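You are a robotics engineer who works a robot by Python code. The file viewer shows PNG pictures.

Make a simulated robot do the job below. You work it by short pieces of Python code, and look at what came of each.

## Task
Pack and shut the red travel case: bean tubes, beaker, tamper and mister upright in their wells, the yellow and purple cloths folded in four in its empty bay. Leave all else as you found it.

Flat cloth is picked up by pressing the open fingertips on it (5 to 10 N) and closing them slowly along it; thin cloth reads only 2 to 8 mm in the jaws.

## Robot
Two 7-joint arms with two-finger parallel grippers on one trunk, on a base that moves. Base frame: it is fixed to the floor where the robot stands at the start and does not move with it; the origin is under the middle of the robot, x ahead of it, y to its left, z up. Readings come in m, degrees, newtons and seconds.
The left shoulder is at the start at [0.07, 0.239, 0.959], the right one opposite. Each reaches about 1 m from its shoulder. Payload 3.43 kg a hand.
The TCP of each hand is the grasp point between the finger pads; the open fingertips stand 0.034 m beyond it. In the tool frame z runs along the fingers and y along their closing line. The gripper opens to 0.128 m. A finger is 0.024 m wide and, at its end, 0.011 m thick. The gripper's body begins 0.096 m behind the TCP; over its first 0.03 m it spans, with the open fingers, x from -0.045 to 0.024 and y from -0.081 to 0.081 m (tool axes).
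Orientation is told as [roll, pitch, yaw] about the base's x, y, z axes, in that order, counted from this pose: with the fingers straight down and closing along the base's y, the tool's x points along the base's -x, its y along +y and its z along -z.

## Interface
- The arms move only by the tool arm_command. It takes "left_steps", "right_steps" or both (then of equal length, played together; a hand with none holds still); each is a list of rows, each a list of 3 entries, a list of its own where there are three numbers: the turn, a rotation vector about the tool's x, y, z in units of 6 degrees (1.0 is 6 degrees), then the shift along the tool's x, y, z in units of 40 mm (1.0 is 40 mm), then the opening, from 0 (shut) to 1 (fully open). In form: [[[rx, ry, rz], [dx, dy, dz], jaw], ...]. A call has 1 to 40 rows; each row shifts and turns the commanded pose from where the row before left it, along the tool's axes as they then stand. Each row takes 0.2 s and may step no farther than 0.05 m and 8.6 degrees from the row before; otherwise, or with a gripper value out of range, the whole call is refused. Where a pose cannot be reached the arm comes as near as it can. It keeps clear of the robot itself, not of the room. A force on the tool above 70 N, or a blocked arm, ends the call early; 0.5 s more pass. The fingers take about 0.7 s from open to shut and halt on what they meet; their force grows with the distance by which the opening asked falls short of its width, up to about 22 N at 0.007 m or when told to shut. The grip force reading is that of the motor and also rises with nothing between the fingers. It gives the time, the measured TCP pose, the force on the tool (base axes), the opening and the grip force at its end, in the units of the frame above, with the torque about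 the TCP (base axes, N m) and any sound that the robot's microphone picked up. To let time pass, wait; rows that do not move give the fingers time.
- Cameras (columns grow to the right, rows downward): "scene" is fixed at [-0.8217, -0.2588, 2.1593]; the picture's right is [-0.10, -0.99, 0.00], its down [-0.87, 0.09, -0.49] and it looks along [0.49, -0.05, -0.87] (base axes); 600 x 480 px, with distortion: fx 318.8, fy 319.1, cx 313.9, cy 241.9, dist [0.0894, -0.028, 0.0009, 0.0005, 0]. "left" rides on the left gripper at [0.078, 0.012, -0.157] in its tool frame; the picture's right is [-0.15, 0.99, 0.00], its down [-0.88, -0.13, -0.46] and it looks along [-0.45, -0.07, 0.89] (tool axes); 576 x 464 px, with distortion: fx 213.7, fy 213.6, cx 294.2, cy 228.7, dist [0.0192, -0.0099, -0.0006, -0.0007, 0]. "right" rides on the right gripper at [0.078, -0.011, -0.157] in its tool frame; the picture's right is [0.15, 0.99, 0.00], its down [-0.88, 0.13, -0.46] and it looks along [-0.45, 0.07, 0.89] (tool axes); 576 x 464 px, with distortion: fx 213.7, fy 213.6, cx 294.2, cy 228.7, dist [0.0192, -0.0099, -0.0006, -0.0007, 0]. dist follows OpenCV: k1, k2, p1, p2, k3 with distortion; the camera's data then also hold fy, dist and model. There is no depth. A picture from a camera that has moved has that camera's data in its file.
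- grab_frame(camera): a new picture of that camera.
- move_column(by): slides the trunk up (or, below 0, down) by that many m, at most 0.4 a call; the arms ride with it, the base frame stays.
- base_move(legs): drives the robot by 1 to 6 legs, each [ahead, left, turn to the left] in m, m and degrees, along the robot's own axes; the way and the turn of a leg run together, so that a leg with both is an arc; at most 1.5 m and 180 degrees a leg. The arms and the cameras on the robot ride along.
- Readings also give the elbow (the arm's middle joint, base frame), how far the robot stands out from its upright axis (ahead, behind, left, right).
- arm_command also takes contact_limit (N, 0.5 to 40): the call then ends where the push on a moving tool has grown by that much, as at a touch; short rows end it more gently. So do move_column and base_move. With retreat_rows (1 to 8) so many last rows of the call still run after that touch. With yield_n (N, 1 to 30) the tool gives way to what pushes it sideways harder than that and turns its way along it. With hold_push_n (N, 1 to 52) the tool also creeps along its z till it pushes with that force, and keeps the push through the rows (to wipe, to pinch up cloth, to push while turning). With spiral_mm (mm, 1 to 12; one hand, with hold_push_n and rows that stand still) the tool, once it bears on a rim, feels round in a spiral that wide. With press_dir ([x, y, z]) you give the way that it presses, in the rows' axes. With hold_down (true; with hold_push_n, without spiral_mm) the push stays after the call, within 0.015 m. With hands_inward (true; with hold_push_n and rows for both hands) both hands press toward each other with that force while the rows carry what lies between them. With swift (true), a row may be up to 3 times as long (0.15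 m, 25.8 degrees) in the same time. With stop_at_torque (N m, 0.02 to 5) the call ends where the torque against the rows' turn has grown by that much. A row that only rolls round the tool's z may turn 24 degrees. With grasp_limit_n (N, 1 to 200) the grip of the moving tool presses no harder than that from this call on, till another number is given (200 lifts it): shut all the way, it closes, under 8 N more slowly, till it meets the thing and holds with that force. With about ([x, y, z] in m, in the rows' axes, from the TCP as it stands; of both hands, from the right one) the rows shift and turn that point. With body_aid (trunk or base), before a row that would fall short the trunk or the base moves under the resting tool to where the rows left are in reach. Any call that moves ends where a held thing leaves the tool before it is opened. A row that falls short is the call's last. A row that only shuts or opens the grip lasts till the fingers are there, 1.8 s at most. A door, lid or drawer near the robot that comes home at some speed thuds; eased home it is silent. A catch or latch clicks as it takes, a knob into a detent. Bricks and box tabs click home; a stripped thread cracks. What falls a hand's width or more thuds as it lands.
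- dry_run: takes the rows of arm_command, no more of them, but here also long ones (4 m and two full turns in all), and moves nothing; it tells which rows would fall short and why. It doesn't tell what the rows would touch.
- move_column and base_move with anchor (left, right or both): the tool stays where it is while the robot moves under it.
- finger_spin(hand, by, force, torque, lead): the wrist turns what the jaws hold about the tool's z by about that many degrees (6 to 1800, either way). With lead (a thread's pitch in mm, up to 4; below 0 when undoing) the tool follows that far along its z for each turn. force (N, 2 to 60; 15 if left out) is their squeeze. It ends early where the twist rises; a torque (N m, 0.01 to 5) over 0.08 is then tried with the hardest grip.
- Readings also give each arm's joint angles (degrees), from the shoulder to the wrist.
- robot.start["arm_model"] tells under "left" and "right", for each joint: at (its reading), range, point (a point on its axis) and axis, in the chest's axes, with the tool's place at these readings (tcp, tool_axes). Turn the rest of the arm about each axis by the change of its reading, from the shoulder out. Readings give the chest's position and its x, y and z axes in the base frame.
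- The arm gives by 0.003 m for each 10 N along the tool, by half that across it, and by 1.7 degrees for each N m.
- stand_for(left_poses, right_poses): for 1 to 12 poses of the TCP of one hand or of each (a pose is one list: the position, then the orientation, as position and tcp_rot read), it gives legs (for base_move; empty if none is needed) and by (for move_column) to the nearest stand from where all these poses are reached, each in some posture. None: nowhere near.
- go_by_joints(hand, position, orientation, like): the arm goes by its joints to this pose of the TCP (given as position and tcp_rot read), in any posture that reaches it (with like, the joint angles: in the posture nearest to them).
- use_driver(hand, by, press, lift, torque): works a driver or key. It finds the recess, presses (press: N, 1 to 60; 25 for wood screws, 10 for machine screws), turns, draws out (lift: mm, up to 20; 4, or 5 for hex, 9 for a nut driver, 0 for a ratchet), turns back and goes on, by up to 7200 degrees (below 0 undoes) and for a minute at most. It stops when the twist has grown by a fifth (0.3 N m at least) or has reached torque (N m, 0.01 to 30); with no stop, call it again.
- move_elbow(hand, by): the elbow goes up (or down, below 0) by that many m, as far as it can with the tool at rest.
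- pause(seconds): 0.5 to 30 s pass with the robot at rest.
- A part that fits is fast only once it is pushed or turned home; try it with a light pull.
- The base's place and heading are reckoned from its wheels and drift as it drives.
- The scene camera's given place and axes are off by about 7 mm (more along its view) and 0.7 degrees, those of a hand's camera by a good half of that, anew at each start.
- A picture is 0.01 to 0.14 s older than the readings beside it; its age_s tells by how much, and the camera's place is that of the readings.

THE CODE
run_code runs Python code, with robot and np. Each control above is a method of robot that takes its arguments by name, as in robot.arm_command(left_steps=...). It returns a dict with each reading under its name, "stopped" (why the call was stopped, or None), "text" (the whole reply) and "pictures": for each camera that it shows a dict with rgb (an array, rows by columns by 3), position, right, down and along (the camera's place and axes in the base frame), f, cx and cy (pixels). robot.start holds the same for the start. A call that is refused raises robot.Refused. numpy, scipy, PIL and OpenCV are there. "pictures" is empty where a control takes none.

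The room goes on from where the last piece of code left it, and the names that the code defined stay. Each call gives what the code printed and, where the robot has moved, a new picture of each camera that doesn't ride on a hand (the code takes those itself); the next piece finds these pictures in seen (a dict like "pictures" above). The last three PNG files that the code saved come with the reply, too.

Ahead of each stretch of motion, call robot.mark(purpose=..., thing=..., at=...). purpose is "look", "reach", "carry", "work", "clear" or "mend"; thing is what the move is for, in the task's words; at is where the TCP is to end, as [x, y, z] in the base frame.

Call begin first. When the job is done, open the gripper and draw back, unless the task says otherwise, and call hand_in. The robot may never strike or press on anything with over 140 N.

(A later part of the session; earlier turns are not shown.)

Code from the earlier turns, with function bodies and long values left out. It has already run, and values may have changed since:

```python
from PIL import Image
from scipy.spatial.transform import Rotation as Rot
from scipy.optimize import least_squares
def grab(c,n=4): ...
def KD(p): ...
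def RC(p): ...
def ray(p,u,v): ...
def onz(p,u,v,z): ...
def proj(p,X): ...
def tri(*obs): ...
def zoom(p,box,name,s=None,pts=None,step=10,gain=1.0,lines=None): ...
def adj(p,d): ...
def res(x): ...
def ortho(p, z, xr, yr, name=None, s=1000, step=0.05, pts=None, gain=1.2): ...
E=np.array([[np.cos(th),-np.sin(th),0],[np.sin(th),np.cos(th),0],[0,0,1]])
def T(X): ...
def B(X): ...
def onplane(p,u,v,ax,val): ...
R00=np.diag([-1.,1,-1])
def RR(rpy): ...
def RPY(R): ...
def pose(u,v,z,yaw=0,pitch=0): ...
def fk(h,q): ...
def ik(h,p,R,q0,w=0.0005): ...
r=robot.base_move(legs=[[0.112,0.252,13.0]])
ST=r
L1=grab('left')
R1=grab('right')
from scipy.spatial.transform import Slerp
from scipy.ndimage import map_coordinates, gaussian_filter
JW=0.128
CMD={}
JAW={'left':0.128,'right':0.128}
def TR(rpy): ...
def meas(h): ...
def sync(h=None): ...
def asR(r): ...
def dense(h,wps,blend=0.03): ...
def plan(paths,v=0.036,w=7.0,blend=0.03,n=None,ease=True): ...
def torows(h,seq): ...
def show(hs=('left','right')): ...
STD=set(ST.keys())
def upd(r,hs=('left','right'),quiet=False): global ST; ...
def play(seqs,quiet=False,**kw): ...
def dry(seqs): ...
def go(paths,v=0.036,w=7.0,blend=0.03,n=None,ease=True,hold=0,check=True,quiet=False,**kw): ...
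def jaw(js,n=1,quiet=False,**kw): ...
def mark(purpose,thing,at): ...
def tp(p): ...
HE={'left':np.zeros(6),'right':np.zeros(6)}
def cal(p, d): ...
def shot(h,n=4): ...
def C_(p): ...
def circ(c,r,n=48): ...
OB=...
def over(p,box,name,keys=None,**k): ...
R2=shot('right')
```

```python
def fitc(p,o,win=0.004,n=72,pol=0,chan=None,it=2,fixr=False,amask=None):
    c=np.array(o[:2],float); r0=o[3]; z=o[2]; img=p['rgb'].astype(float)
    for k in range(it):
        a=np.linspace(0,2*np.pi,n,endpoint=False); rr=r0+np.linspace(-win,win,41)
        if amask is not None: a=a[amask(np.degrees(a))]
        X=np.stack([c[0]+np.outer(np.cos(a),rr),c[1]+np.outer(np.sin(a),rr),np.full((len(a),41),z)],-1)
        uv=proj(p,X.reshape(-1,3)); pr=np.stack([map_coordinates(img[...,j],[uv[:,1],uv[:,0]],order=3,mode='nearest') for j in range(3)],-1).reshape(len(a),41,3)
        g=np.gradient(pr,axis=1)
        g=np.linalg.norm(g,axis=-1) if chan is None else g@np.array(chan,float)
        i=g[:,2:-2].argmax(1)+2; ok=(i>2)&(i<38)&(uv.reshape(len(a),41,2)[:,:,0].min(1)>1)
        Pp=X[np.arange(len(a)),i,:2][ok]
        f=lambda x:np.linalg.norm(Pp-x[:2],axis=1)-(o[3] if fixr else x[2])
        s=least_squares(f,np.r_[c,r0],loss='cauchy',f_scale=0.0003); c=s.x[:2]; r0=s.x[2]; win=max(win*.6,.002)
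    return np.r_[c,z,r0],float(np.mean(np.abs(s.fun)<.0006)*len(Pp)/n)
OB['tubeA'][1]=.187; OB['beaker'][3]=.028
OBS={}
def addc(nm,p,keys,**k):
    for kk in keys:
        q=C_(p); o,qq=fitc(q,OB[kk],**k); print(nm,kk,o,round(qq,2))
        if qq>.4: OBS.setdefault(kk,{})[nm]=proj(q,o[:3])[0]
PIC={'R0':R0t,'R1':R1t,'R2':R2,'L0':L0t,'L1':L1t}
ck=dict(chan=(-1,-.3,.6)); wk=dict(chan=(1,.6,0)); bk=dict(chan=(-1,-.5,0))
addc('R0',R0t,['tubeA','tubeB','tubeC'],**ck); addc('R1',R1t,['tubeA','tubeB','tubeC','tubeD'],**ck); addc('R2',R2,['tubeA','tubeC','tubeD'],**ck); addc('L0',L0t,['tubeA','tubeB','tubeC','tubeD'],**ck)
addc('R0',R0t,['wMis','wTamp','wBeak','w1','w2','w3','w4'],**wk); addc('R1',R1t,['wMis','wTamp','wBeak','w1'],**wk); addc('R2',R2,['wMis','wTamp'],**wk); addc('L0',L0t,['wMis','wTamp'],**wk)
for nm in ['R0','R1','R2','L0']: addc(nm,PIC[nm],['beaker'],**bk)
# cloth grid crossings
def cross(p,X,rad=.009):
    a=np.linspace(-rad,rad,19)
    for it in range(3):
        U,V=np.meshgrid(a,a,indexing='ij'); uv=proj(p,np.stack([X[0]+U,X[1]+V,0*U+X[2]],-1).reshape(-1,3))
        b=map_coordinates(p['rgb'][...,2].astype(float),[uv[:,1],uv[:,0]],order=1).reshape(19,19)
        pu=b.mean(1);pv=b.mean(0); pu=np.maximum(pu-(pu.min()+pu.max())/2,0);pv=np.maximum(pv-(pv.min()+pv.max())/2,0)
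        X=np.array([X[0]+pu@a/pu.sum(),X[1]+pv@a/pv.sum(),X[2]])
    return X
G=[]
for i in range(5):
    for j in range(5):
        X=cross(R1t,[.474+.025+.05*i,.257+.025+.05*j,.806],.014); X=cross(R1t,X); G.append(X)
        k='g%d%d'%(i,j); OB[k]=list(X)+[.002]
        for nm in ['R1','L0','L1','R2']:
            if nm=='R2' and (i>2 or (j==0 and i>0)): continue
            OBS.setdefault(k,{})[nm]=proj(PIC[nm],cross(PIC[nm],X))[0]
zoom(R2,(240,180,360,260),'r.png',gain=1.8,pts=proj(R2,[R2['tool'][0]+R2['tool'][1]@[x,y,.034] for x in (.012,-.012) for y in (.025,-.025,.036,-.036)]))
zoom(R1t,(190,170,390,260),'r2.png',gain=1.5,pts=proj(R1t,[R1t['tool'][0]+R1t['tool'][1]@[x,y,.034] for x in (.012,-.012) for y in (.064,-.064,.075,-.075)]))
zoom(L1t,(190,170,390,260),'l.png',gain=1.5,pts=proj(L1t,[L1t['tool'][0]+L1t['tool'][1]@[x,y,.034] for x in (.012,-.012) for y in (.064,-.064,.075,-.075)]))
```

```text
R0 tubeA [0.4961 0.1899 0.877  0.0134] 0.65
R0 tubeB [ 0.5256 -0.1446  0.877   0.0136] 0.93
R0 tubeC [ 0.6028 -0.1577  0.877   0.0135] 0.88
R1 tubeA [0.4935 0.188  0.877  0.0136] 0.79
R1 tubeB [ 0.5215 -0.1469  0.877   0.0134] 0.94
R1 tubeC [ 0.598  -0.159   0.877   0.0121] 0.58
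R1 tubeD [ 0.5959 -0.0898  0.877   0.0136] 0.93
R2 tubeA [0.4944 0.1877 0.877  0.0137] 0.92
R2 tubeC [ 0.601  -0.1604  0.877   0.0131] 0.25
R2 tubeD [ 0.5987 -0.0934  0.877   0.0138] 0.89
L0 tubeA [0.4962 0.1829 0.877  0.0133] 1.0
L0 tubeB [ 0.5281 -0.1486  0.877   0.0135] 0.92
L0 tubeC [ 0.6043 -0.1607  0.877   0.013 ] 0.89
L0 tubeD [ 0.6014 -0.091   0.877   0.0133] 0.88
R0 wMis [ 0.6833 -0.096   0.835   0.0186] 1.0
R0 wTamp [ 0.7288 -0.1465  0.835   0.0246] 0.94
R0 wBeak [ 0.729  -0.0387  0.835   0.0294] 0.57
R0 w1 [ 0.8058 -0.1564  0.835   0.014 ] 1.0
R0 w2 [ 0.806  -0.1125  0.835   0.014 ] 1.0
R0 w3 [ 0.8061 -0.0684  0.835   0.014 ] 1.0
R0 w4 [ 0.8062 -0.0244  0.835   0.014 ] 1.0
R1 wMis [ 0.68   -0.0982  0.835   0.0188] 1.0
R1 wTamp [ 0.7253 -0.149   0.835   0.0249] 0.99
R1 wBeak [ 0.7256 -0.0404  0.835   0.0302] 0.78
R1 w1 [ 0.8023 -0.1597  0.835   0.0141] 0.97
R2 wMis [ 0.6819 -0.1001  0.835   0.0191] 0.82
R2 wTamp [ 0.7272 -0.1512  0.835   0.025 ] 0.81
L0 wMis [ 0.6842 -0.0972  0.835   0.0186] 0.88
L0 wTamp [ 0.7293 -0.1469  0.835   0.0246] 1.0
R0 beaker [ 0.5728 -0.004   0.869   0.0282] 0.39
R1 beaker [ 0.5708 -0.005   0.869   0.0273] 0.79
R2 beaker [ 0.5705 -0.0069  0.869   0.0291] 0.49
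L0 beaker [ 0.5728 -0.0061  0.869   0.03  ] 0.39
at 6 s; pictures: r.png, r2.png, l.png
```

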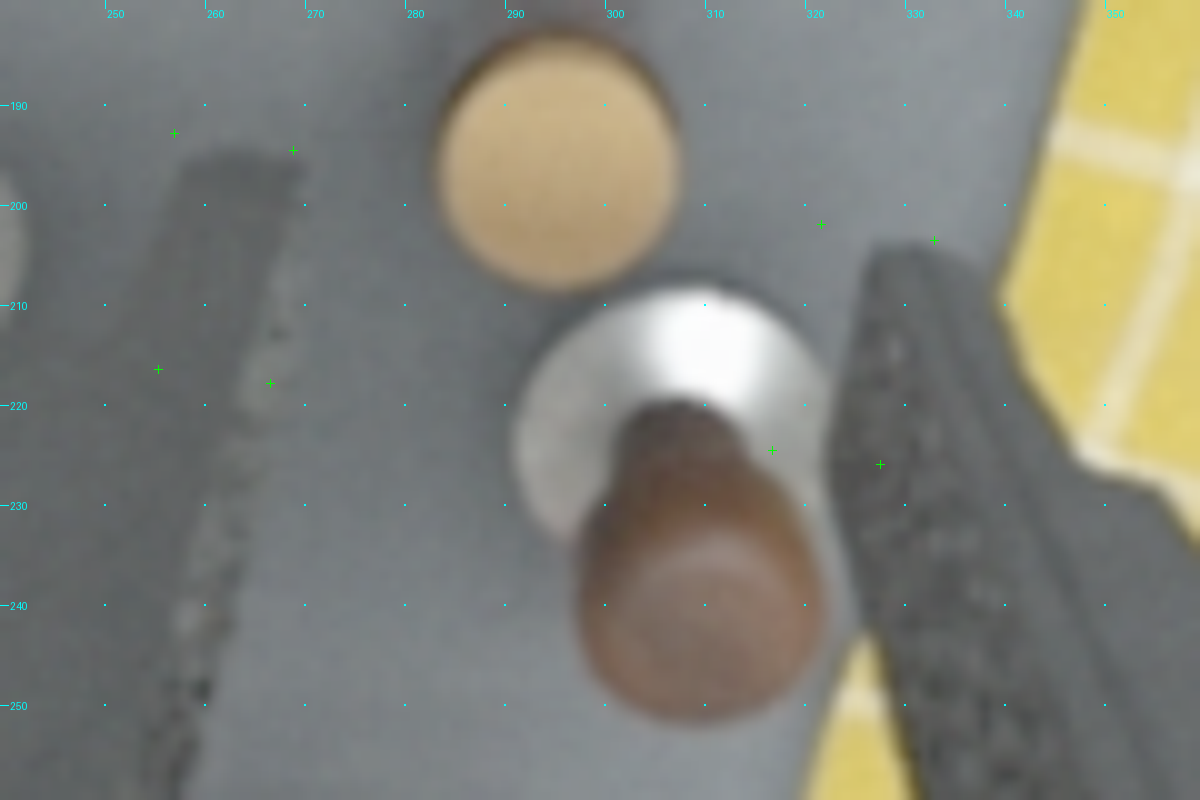

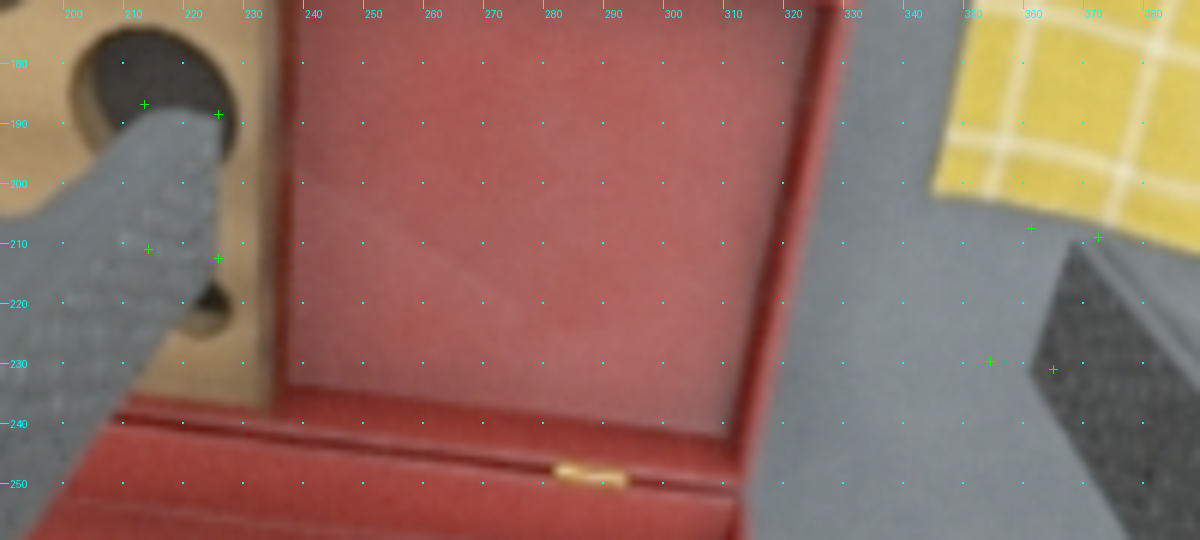

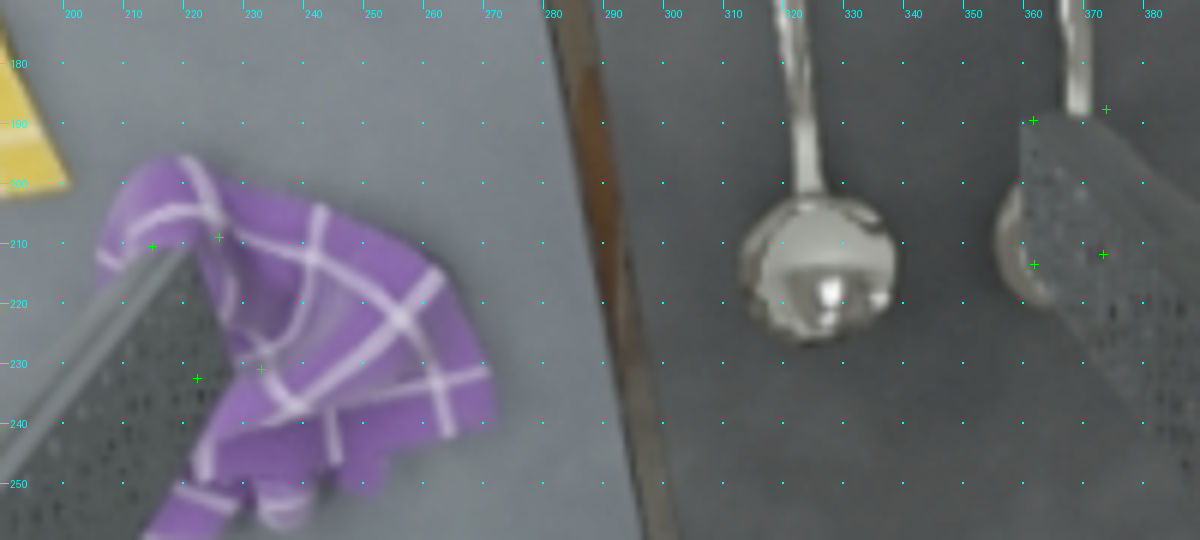

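```python
FT=[('R2',.012,-1,270.3,196),('R2',.012,1,326.6,203.7),('R2',-.012,1,322,226),('R1',.012,-1,226.5,189.3),('R1',-.012,-1,225.3,213.5),('R1',.012,1,368,209.7),('R1',-.012,1,361,232),
('L1',.012,-1,221.8,210),('L1',-.012,-1,228.7,232.3),('L1',.012,1,359.3,189.7),('L1',-.012,1,360,213.5)]
def projf(p,X):
    Xc=(np.atleast_2d(X)-p['position'])@np.array([p['right'],p['down'],p['along']]).T; a=Xc[:,0]/Xc[:,2];b=Xc[:,1]/Xc[:,2]; r2=a*a+b*b
    k1,k2,p1,p2,k3=p['dist']; rad=1+k1*r2+k2*r2*r2
    return np.stack([p['f']*(a*rad+2*p1*a*b+p2*(r2+2*a*a))+p['cx'],p['fy']*(b*rad+p1*(r2+2*b*b)+2*p2*a*b)+p['cy']],1)
def BA(verbose=True):
    ks=[k for k in OBS if len(OBS[k])>=1]; pn=list(PIC); npn=len(pn)
    def cams(x):
        cs={}
        for i,n in enumerate(pn):
            p=PIC[n]; q=cal(p,x[:6] if p['h']=='left' else x[6:12]); d=x[16+6*i:22+6*i]; q2=adj(q,d)
            if n in('R0','L0'):
                Rz=Rot.from_rotvec([0,0,x[14]]).as_matrix()
                for k in ['right','down','along']: q2[k]=Rz@q2[k]
                q2['position']=Rz@q2['position']+[x[12],x[13],0]
            cs[n]=(q,q2)
        return cs
    o0=16+6*npn
    idx={n:[i for i,k in enumerate(ks) if n in OBS[k]] for n in pn}; uv={n:np.array([OBS[ks[i]][n] for i in idx[n]]) for n in pn}
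    wi=[i for i,k in enumerate(ks) if k[0]=='w']; ti=[i for i,k in enumerate(ks) if k[:4]=='tube']; gi=[i for i,k in enumerate(ks) if k[0]=='g']
    def f(x):
        cs=cams(x); X=x[o0:].reshape(-1,3); r=[]
        for n in pn:
            if idx[n]: r.append(((projf(cs[n][1],X[idx[n]])-uv[n])/.25).ravel())
        for n,fx,sg,u,v in FT:
            p=PIC[n]; r.append((projf(cs[n][0],p['tool'][0]+p['tool'][1]@[fx,sg*(p['gap']/2+x[15]),.034])[0]-[u,v])/.6)
        for j in (0,6): r+= [x[j:j+3]/.003,x[j+3:j+6]/np.radians(.3)]
        r+=[x[12:14]/.005,[x[14]/.008],[x[15]/.002]]
        d=x[16:o0].reshape(-1,6); r+=[(d[:,:3]/.0006).ravel(),(d[:,3:]/np.radians(.08)).ravel()]
        for ii,s in((wi,.0002),(ti,.0002),(gi,.001)): r.append((X[ii,2]-X[ii,2].mean())/s)
        return np.concatenate([np.ravel(a) for a in r])
    x0=np.r_[HE['left'],HE['right'],np.zeros(4+6*npn),np.array([OB[k][:3] for k in ks]).ravel()]
    s=least_squares(f,x0,loss='soft_l1',x_scale=.001,max_nfev=40)
    HE['left'],HE['right']=s.x[:6],s.x[6:12]
    for k,X in zip(ks,s.x[o0:].reshape(-1,3)): OB[k][:3]=list(X)
    if verbose:
        print(HE,s.x[12:16],np.std(s.fun)); print(dict(zip(pn,(s.x[16:o0].reshape(-1,6)*1000).round(1).tolist())))
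        for k in ks:
            if k[0]!='g': print(k,np.array(OB[k]))
        print('cloth z',np.mean([OB[ks[i]][2] for i in gi]))
BA()
```

```text
{'left': array([ 0.0033, -0.0001, -0.0005,  0.002 , -0.0015,  0.0057]), 'right': array([-0.0035, -0.0014,  0.0052,  0.0025,  0.002 , -0.0017])} [-0.0014  0.0006 -0.004   0.0014] 0.4392787839752076
{'R0': [0.1, 0.2, 0.2, 0.5, -0.5, 0.0], 'R1': [0.1, -0.0, 0.3, -0.2, -0.1, 0.1], 'R2': [-0.1, -0.0, -0.6, -0.0, 0.5, 0.0], 'L0': [-0.1, -0.2, -0.1, 0.1, -0.0, -0.3], 'L1': [-0.0, 0.1, 0.1, -0.3, 0.2, -0.1]}
tubeA [0.4942 0.1844 0.8741 0.0135]
tubeB [ 0.523  -0.1489  0.8741  0.0135]
tubeC [ 0.5994 -0.1615  0.8741  0.0135]
tubeD [ 0.5972 -0.0919  0.8741  0.0135]
wMis [ 0.6809 -0.1004  0.8305  0.0185]
wTamp [ 0.726  -0.1509  0.8305  0.0245]
wBeak [ 0.7263 -0.043   0.8305  0.03  ]
w1 [ 0.8027 -0.1613  0.8305  0.014 ]
w2 [ 0.8029 -0.117   0.8305  0.014 ]
w3 [ 0.8031 -0.073   0.8305  0.014 ]
w4 [ 0.8033 -0.029   0.8305  0.014 ]
beaker [ 0.5715 -0.0091  0.8631  0.028 ]
cloth z 0.8052966091332883
at 6 s; pictures: none, as the robot has not moved
```

```python
def intool(p,u,v,ax,val):
    q=C_(p); o,d=ray(q,u,v); t,R=p['tool']; o=R.T@(o-t); d=R.T@d; return o+d*(val-o[ax])/d[ax]
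for uv in [(326.6,203.7),(333,204.3),(337,206.5),(339.5,212),(343,218),(348,226),(355,228.5),(364,243),(375,257)]: print(uv,intool(R2,*uv,0,.012)-[0,.025,0])
for uv in [(270.3,196),(258,195.8),(255,204),(251,216)]: print(uv,intool(R2,*uv,0,.012)+[0,.025,0])
# tube body radius, from its sides
q=C_(R2)
for uv in [(286.5,177),(303.3,178)]: print(onz(q,*uv,.803))
def cyl(o,z0,r): return [proj(q,np.r_[circ([o[0],o[1],z],r),circ([o[0],o[1],z],r)[:1]]) for z in z0]
zoom(R2,(0,140,130,270),'r.png',gain=1.6,lines=cyl(OB['tubeB'],[.803,.83,.862],.012)+cyl(OB['tubeC'],[.803],.012)+cyl(OB['tubeD'],[.874,.864],.0135))
zoom(R2,(100,180,250,270),'r2.png',gain=1.6,lines=cyl(OB['beaker'],[.803,.864],.027)+cyl([.5414,.090],[.803,.858],.016)+cyl([.5414,.090],[.877],.009))
```

```text
(326.6, 203.7) [0.012  0.0007 0.0333]
(333, 204.3) [0.012  0.0069 0.0342]
(337, 206.5) [0.012  0.0098 0.0297]
(339.5, 212) [0.012  0.0096 0.0166]
(343, 218) [0.012  0.01   0.0042]
(348, 226) [ 0.012   0.0108 -0.01  ]
(355, 228.5) [ 0.012   0.0154 -0.0128]
(364, 243) [ 0.012   0.016  -0.0333]
(375, 257) [ 0.012   0.0179 -0.0487]
(270.3, 196) [ 0.012  -0.0011  0.0326]
(258, 195.8) [ 0.012  -0.0115  0.0284]
(255, 204) [ 0.012  -0.0109  0.0081]
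(251, 216) [ 0.012  -0.0099 -0.0153]
[0.4904 0.1717 0.803 ]
[0.4883 0.1956 0.803 ]
at 6 s; pictures: r.png, r2.png
```

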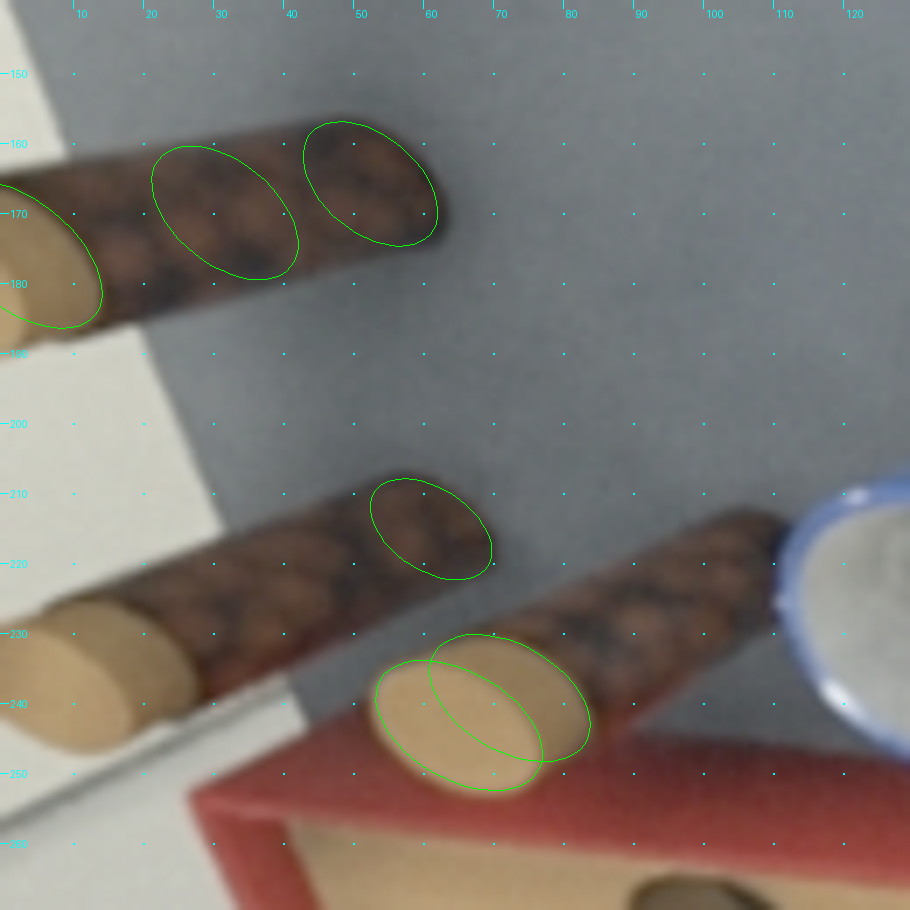

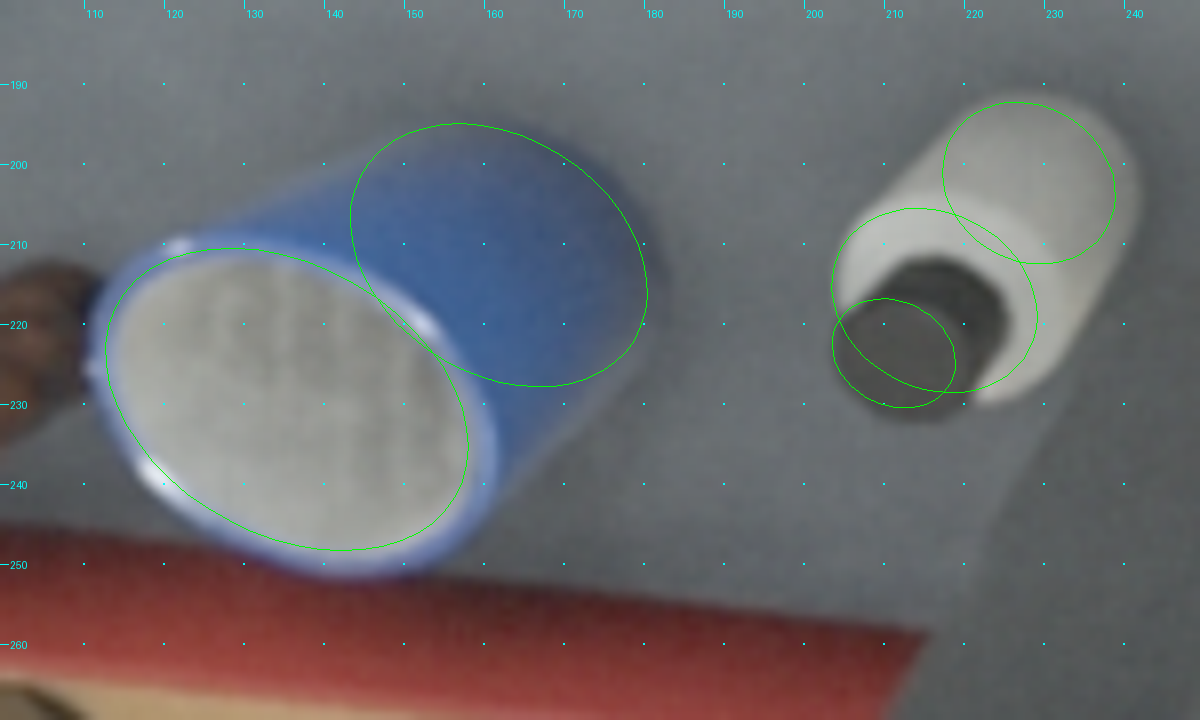

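```python
STD|={"right joints allow a turn about the tool's z of","left joints allow a turn about the tool's z of"}
o=OB['tubeA']; ZG=.883
mark('reach','bean tube',[o[0],o[1],ZG])
go({'right':[([o[0]+.0005,o[1],ZG],[0,0,0],.044)]},v=.03)
jaw({'right':0},grasp_limit_n=14)
R3=shot('right')
zoom(R3,(240,160,360,280),'r.png',gain=1.5)
print(ST['text'])
```

```text
right p [0.4936 0.1835 0.8838] rpy [ 0.  -0.2 -0.1] F [0.1 0.3 1.1] M [-0.02  0.03  0.  ] gap 0.0432 gf 0.0 q [ 146   18 -118  133  -49   55  -92] elb [ 0.45 -0.11  1.3 ]
STOP None {'left_mean force': [-0.49, -0.07, 0.14], 'right_mean force': [0.62, 0.01, 1.42]}
  right p [0.4937 0.1839 0.8843] rpy [-0.3 -0.1 -0.1] F [ 1.1 -0.5  2.5] M [-0.01  0.09  0.02] gap 0.0269 gf 12.9 q [ 146   18 -118  133  -49   56  -92] elb [ 0.45 -0.1   1.3 ]
t: 8.1
left_position: [0.5015, 0.8536, 1.1066]
left_tcp_rot: [0.0, 0.1, 12.7]
left_force: [-0.6, -0.1, 0.1]
left_mean force: [-0.49, -0.07, 0.14]
left_moment: [0.02, -0.12, -0.01]
left_finger_gap: 0.1278
left_gripper_force: 0.1
left_joint angles: [-21.0, 137.1, 31.6, 74.4, 131.8, -102.1, 11.1]
left_elbow: [0.174, 0.817, 1.253]
right_position: [0.4392, 0.291, 0.8843]
right_tcp_rot: [-0.3, -0.1, 13.0]
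right_force: [1.2, -0.2, 2.5]
right_mean force: [0.62, 0.01, 1.42]
right_moment: [-0.03, 0.09, 0.02]
right_finger_gap: 0.0269
right_gripper_force: 12.9
right_joint angles: [145.8, 17.6, -118.0, 133.1, -48.7, 55.5, -92.0]
right_elbow: [0.466, 0.001, 1.295]
right joints allow a turn about the tool's z of: [310.0, -110.0]
trunk travel left (down, up): [-0.439, 0.501]
robot x, y, heading: [0.0811, 0.267, 13.0]
stands out: [0.58, 0.3, 0.6, 0.42]
chest position: [0.0838, 0.2669, 0.9587]
chest axes: [[0.9755, 0.22, -0.003], [-0.22, 0.9755, -0.0013], [0.0027, 0.0019, 1.0]]
at 8 s; pictures: scene, r.png
```

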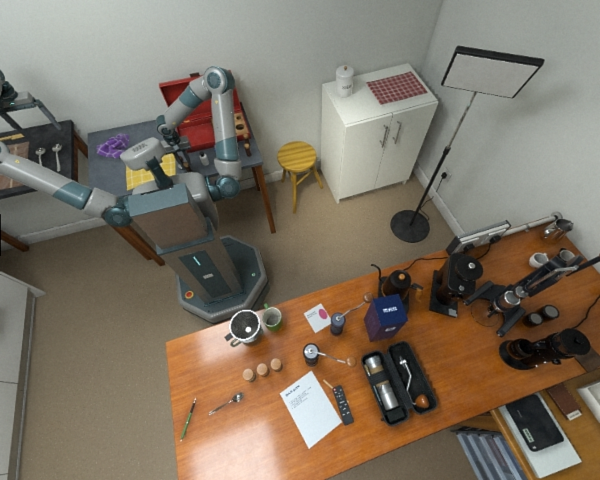

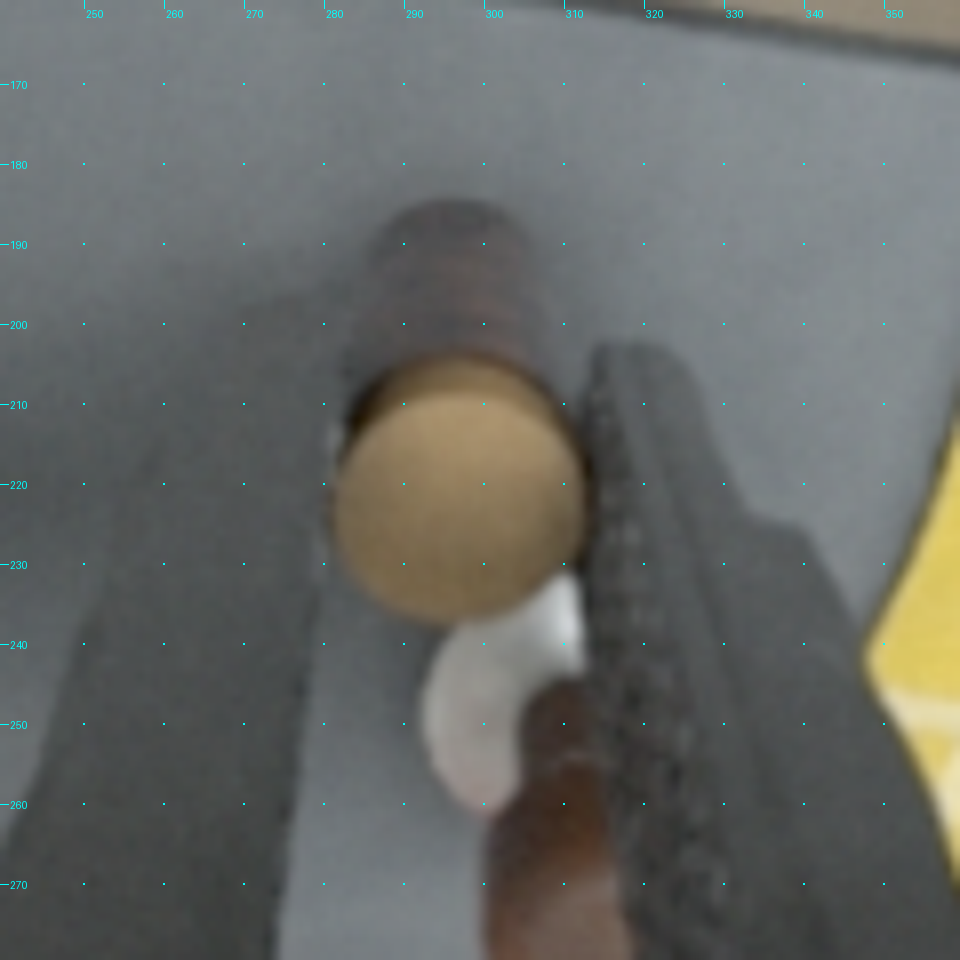

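```python
STD|={'left_mean force','right_mean force'}
print(fitc(C_(R3),OB['tubeA'],**ck))
w=OB['w4']
mark('carry','bean tube',[w[0],w[1],.887])
go({'right':[([.4947,.1844,.985],),([w[0]-.01,w[1]+.005,.985],),([w[0],w[1],.93],)]},blend=.04)
R4=shot('right')
over(R4,(150,110,400,280),'r.png',gain=1.5)
Image.fromarray(R4['rgb']).resize((1152,928),Image.LANCZOS).save('r2.png')
```

```text
(array([0.4946, 0.1837, 0.8741, 0.0133]), 0.7777777777777778)
  right p [ 0.8026 -0.0298  0.9308] rpy [-0.1  0.   0. ] F [-0.  -0.1  0.3] M [ 0.04 -0.02  0.01] gap 0.0269 gf 12.7 q [ 127   34 -121   81  -59   87 -142] elb [ 0.51 -0.22  1.17]
at 12 s; pictures: scene, r.png, r2.png
```

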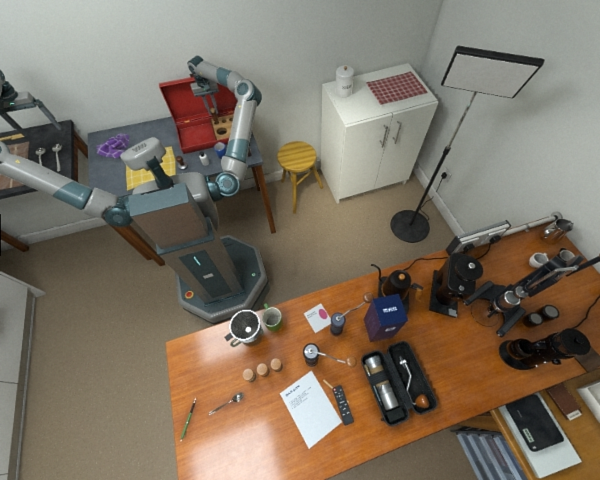

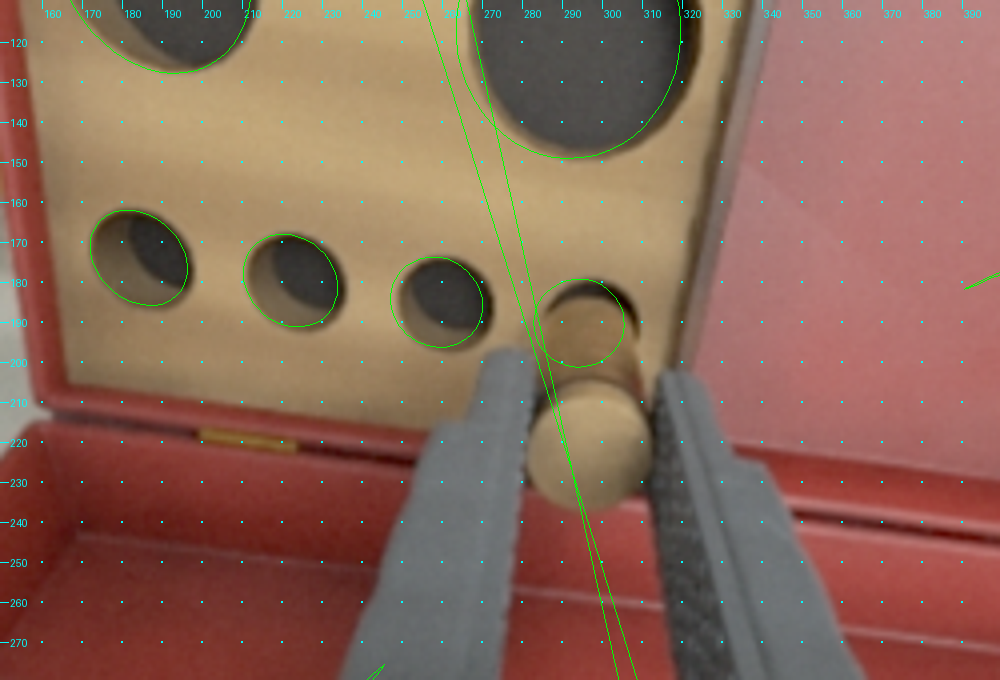

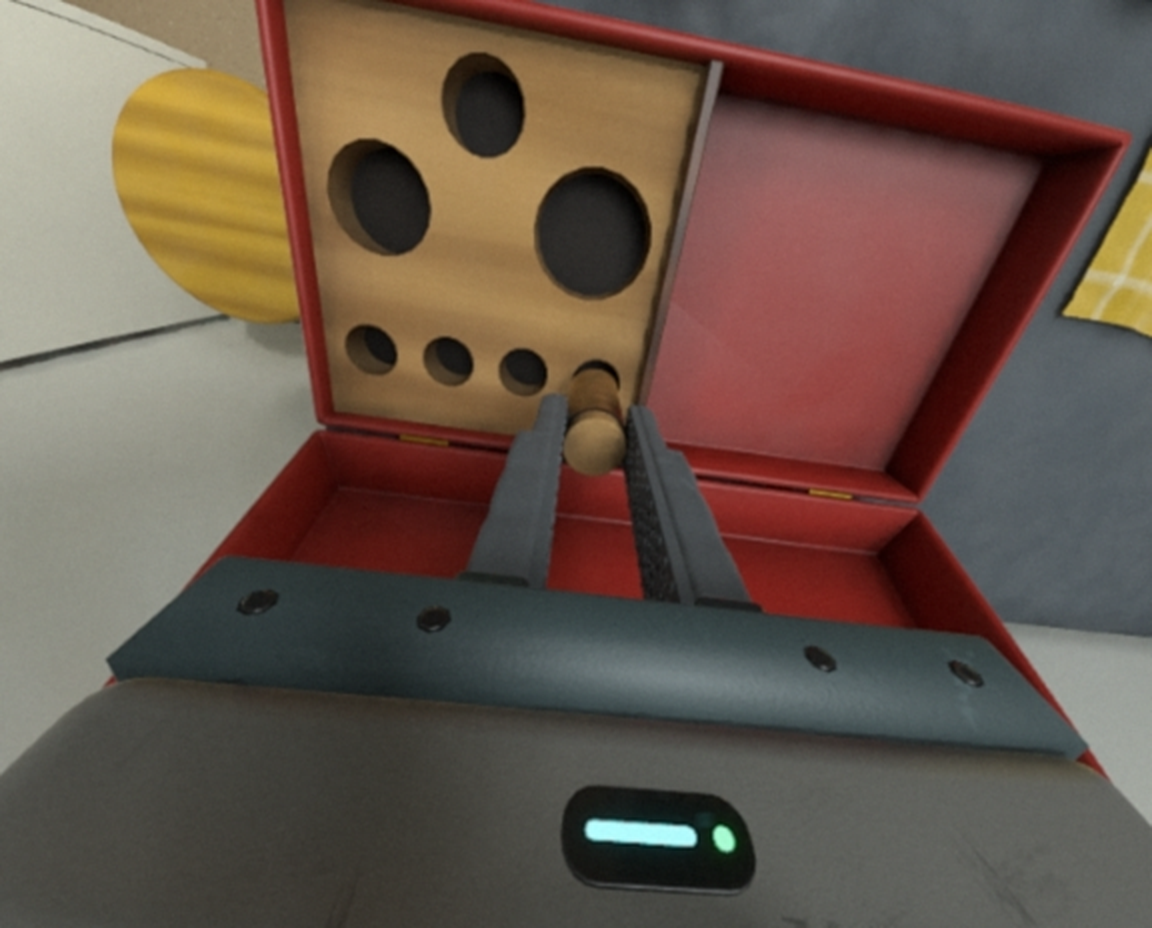

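```python
PIC['R4']=R4; PIC['R3']=R3
addc('R4',R4,['wMis','wTamp','wBeak','w1','w2','w3'],**wk)
addc('R3',R3,['tubeA'],**ck)
BA()
def over(p,box,name,keys=None,extra=(),**k):
    q=C_(p); ls=[]
    for o in [o for kk,o in OB.items() if kk[0]!='g' and (keys is None or kk in keys)]+list(extra):
        c=circ(o[:3],o[3]); Xc=(c-q['position'])@RC(q)
        if (Xc[:,2]>0).all() and (np.abs(Xc[:,:2]/Xc[:,2:]).max()<1.6): ls.append(projf(q,np.r_[c,c[:1]]))
    zoom(p,box,name,lines=ls,**k)
t,R=R4['tool']
top,qq=fitc(C_(R4),[t[0],t[1],t[2]-.0102,.0135],win=.003,chan=(-1,-.3,.6)); print('top',top,qq,top[:2]-t[:2])
bot,qq=fitc(C_(R4),[t[0],t[1],t[2]-.0818,.0125],win=.002,chan=(-1,-.6,0),amask=lambda a:np.abs(a-180)<65,fixr=True); print('bot',bot,qq,bot[:2]-t[:2])
wl,qq=fitc(C_(R4),OB['w4'],win=.002,amask=lambda a:np.abs(a-180)<80,fixr=True,**wk); print('well',wl,qq)
over(R4,(260,160,340,250),'r.png',keys=['w4'],extra=[top,bot],gain=1.5)
```

```text
R4 wMis [ 0.6806 -0.0999  0.8305  0.0192] 1.0
R4 wTamp [ 0.7256 -0.1503  0.8305  0.0251] 1.0
R4 wBeak [ 0.7259 -0.0419  0.8305  0.0306] 1.0
R4 w1 [ 0.8029 -0.1607  0.8305  0.0146] 1.0
R4 w2 [ 0.803  -0.1165  0.8305  0.0146] 1.0
R4 w3 [ 0.803  -0.0723  0.8305  0.0146] 1.0
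R3 tubeA [0.4946 0.1837 0.8741 0.0133] 0.78
{'left': array([ 0.0032, -0.0001, -0.0005,  0.0022, -0.0014,  0.0054]), 'right': array([-0.0035, -0.0015,  0.0054,  0.0021,  0.0022, -0.0023])} [-0.0012  0.0006 -0.0037  0.0014] 0.43387305283973676
{'R0': [0.1, 0.3, 0.1, 0.7, -0.6, 0.0], 'R1': [0.1, -0.0, 0.4, -0.1, 0.0, 0.1], 'R2': [-0.0, -0.1, -0.4, -0.1, 0.5, 0.1], 'L0': [-0.2, -0.3, -0.0, 0.0, -0.0, -0.4], 'L1': [-0.1, -0.0, 0.1, -0.4, 0.3, -0.1], 'R4': [0.1, -0.3, -0.1, -0.3, -0.2, -0.1], 'R3': [-0.1, 0.4, -0.0, 0.3, 0.1, 0.2]}
tubeA [0.4943 0.1843 0.8743 0.0135]
tubeB [ 0.5233 -0.1486  0.8744  0.0135]
tubeC [ 0.5997 -0.1612  0.8743  0.0135]
tubeD [ 0.5974 -0.0917  0.8744  0.0135]
wMis [ 0.681  -0.1001  0.8308  0.0185]
wTamp [ 0.726  -0.1504  0.8309  0.0245]
wBeak [ 0.7263 -0.0424  0.8309  0.03  ]
w1 [ 0.803  -0.1607  0.8309  0.014 ]
w2 [ 0.8031 -0.1166  0.8309  0.014 ]
w3 [ 0.8031 -0.0726  0.8309  0.014 ]
w4 [ 0.8033 -0.0286  0.8309  0.014 ]
beaker [ 0.5717 -0.009   0.8632  0.028 ]
cloth z 0.8054588217654711
top [ 0.8034 -0.0301  0.9206  0.0132] 0.7083333333333334 [ 0.0007 -0.0003]
bot [ 0.8014 -0.0295  0.849   0.0125] 0.2916666666666667 [-0.0012  0.0003]
well [ 0.8024 -0.0283  0.8309  0.014 ] 0.4305555555555556
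at 12 s; pictures: r.png
```

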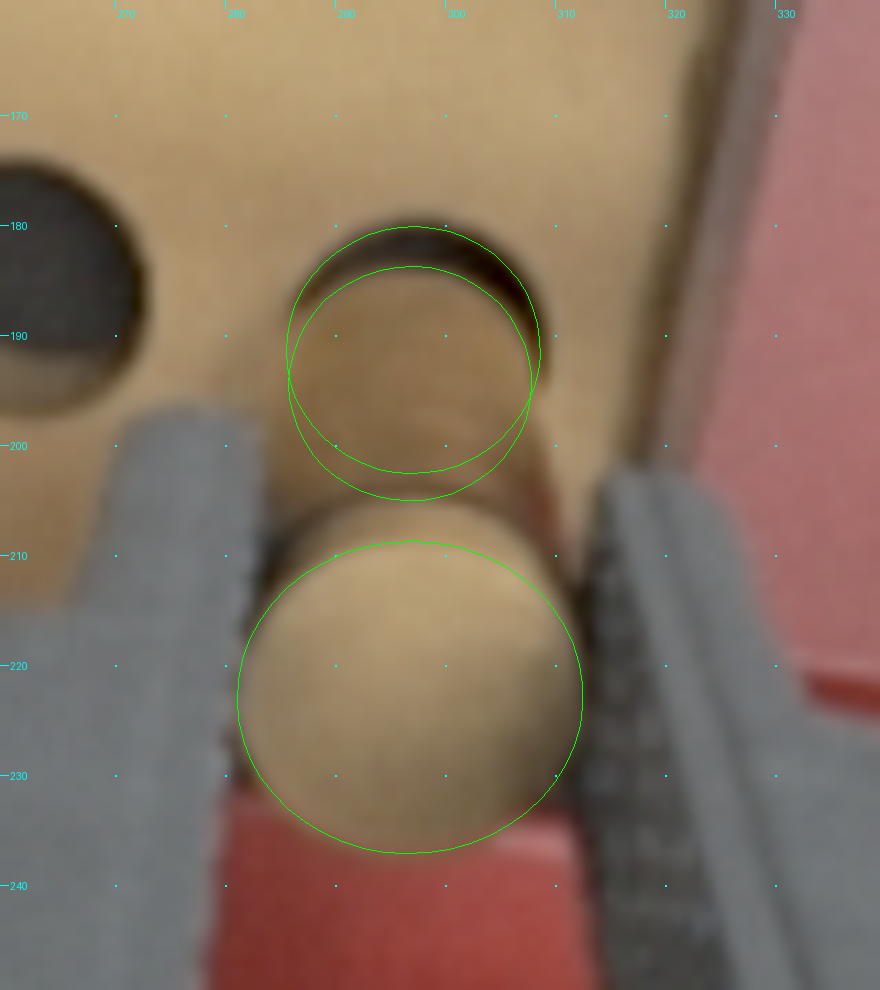

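```python
c=CMD['right'][0]+[.0006,.0012,0]
go({'right':[([c[0],c[1],.918],),([c[0],c[1],.882],)]},v=.012,ease=False,blend=.003,contact_limit=4)
R5=shot('right'); zoom(R5,(240,160,360,280),'r.png',gain=1.5)
```

```text
STOP stopped in row 5 (right hand): the force on the tool changed by as much as was asked; the commanded pose now lies on the row's line, as far along as the tool got {'stopped in row 5 (right hand)': "the force on the tool changed by as much as was asked; the commanded pose now lies on the row's line, as far along as the tool got"}
  right p [ 0.8035 -0.0282  0.8901] rpy [ 0.   0.1 -0.1] F [-0.4  0.2  0.2] M [-0.03 -0.18  0.  ] gap 0.0269 gf 12.2 q [ 124   34 -121   84  -62   84 -140] elb [ 0.52 -0.22  1.15]
at 14 s; pictures: scene, r.png
```

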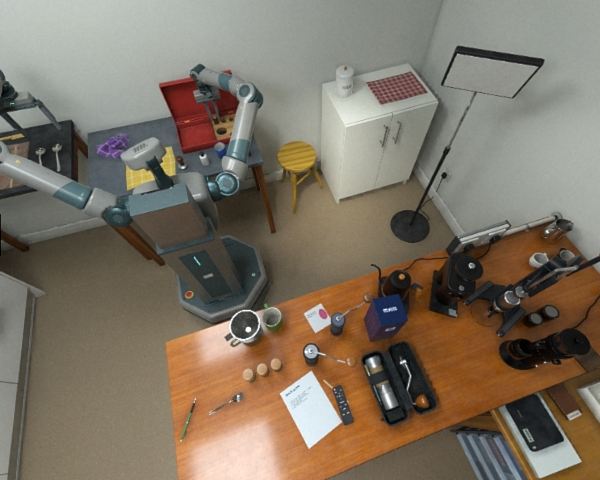

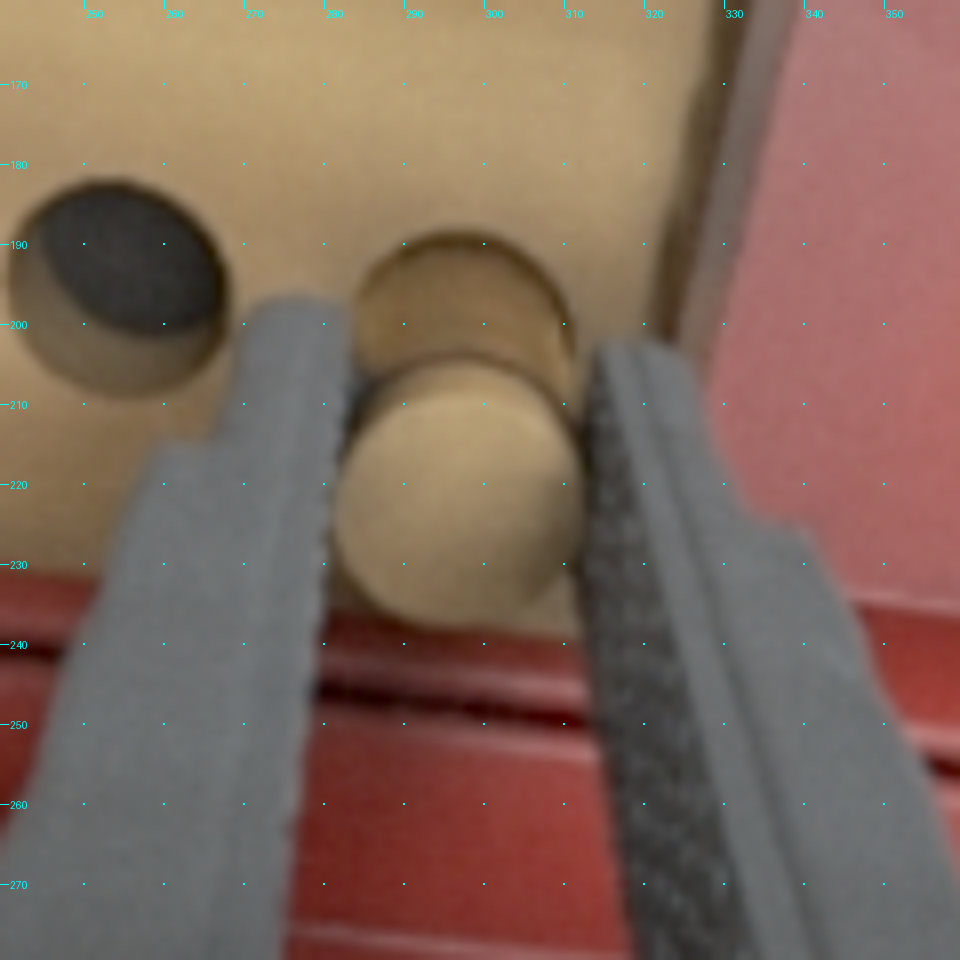

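```python
def upd(r,hs=('left','right'),quiet=False):
    global ST; ST=r
    ex={k:v for k,v in r.items() if k not in STD and not k.startswith('stopped')}
    if r['stopped'] or ex: print('STOP',r['stopped'],ex)
    if not quiet: show(hs)
def fetch(key,thing,zg,op,rel,zup=.945,force=14):
    o=OB[key]; c=CMD['right'][0]
    mark('clear',LAST,[c[0],c[1],zup]); jaw({'right':rel},quiet=True)
    mark('reach',thing,[o[0],o[1],zg])
    go({'right':[([c[0],c[1],zup],[0,0,0],rel),([o[0]+.0007,o[1]+.0005,zup],None,op),([o[0]+.0007,o[1]+.0005,zg],None,op)]},blend=.022)
    jaw({'right':0},grasp_limit_n=force)
def carry(key,thing,zt,zh,zf):
    w=OB[key]; c=CMD['right'][0]; mark('carry',thing,[w[0],w[1],zf])
    go({'right':[([c[0],c[1],zt],),([w[0]+.0005,w[1]+.0007,zt],),([w[0]+.0005,w[1]+.0007,zh],)]},blend=.022)
def checktube(key,zg):
    p=shot('right'); t,R=p['tool']; q=C_(p)
    top,qq=fitc(q,[t[0],t[1],t[2]-(zg-.8743),.0135],win=.003,chan=(-1,-.3,.6)); print('top',top,qq,top[:2]-t[:2])
    bot,qq=fitc(q,[t[0],t[1],t[2]-(zg-.8025),.013],win=.002,chan=(-1,-.6,0),amask=lambda a:np.abs(a-180)<65,fixr=True); print('bot',bot,qq,bot[:2]-t[:2])
    wl,qq=fitc(q,OB[key][:3]+[.0146],win=.002,amask=lambda a:np.abs(a-180)<80,fixr=True,**wk); print('well',wl,qq)
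    over(p,(230,150,370,260),'r.png',keys=[key],extra=[top,bot],gain=1.5); return p,top,bot,wl
LAST='bean tube'
fetch('tubeD','bean tube',.883,.044,.036); zg=meas('right')[0][2]
assert .024<ST['right_finger_gap']<.03
carry('w3','bean tube',.975,.93,.889)
p,top,bot,wl=checktube('w3',zg)
```

```text
right p [ 0.5982 -0.0922  0.8823] rpy [ 0.1  0.1 -0. ] F [ 0.9 -0.   0.6] M [0.02 0.15 0.01] gap 0.0418 gf 0.1 q [ 138   59 -124  123  -65   86 -124] elb [ 0.38 -0.35  1.13]
  right p [ 0.5978 -0.0924  0.8826] rpy [-0.   0.1 -0. ] F [-0.3  0.5  0.7] M [-0.06 -0.09 -0.02] gap 0.0269 gf 12.7 q [ 138   59 -124  123  -65   86 -124] elb [ 0.38 -0.35  1.13]
  right p [ 0.8036 -0.0718  0.9296] rpy [-0.   0.1 -0. ] F [-0.5  0.4  0.6] M [-0.08 -0.11  0.  ] gap 0.0269 gf 12.1 q [ 126   37 -120   80  -62   89 -146] elb [ 0.51 -0.24  1.16]
top [ 0.8025 -0.0718  0.9213  0.0133] 0.7361111111111112 [-0.0011  0.    ]
bot [ 0.8011 -0.0719  0.8495  0.013 ] 0.3611111111111111 [-0.0025 -0.0001]
well [ 0.8031 -0.0719  0.8309  0.0146] 0.4166666666666667
at 21 s; pictures: scene, r.png
```

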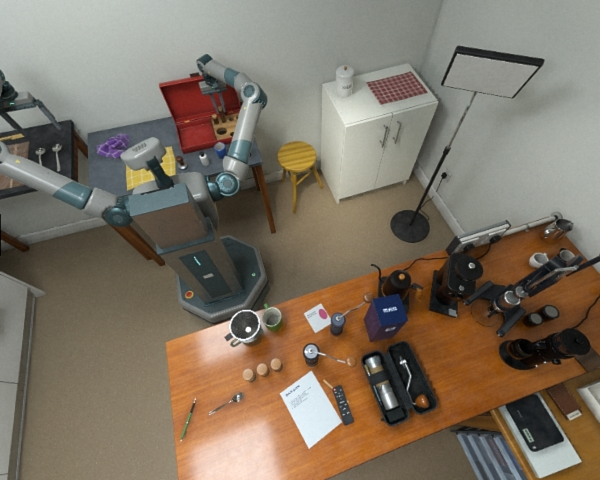

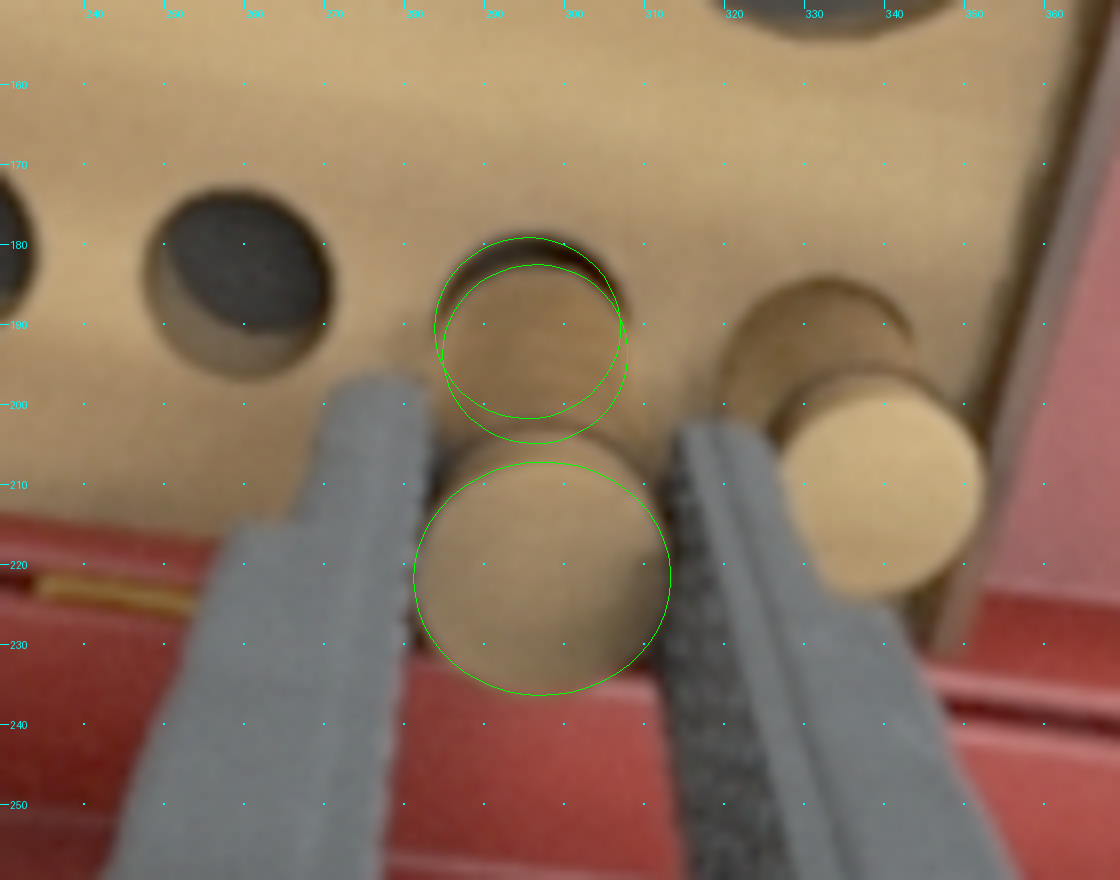

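```python
def insert(d,z1,z2,lim=4):
    c=CMD['right'][0]+[d[0],d[1],0]
    go({'right':[([c[0],c[1],z1],),([c[0],c[1],z2],)]},v=.012,ease=False,blend=.003,contact_limit=lim)
    return meas('right')[0][2]
z=insert([.0012,0],.917,.882); print(z-zg)
assert z-zg<.009
fetch('tubeC','bean tube',.883,.044,.034); zg=meas('right')[0][2]
assert .024<ST['right_finger_gap']<.03
carry('w2','bean tube',.96,.93,.889)
p,top,bot,wl=checktube('w2',zg)
```

```text
STOP stopped in row 5 (right hand): the force on the tool changed by as much as was asked; the commanded pose now lies on the row's line, as far along as the tool got {}
  right p [ 0.804  -0.0718  0.8884] rpy [-0.   0.1 -0. ] F [-0.   0.4  0.8] M [-0.04 -0.04  0.  ] gap 0.0269 gf 11.9 q [ 124   38 -121   83  -63   85 -144] elb [ 0.51 -0.25  1.14]
0.005799999999999916
  right p [ 0.6014 -0.1607  0.8825] rpy [ 0.1 -0.1  0. ] F [-0.1  0.4  0.8] M [-0.04 -0.01 -0.01] gap 0.0428 gf 0.1 q [ 139   67 -124  119  -69   92 -133] elb [ 0.34 -0.38  1.09]
  right p [ 0.6007 -0.1606  0.8819] rpy [-0.  -0.4  0. ] F [-0.3  1.   1.1] M [-0.14 -0.07  0.02] gap 0.0269 gf 12.9 q [ 139   67 -124  119  -69   92 -133] elb [ 0.34 -0.38  1.09]
  right p [ 0.8039 -0.1144  0.9301] rpy [-0.1 -0.3  0.1] F [-0.4 -0.   0.2] M [ 0.03 -0.11  0.02] gap 0.0269 gf 12.8 q [ 126   40 -121   78  -63   90 -150] elb [ 0.49 -0.26  1.15]
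top [ 0.8019 -0.1144  0.9225  0.0131] 0.6944444444444444 [-0.002 -0.   ]
bot [ 0.801  -0.1151  0.8507  0.013 ] 0.3472222222222222 [-0.0029 -0.0007]
well [ 0.8029 -0.1158  0.8309  0.0146] 0.4027777777777778
at 31 s; pictures: scene, r.png
```

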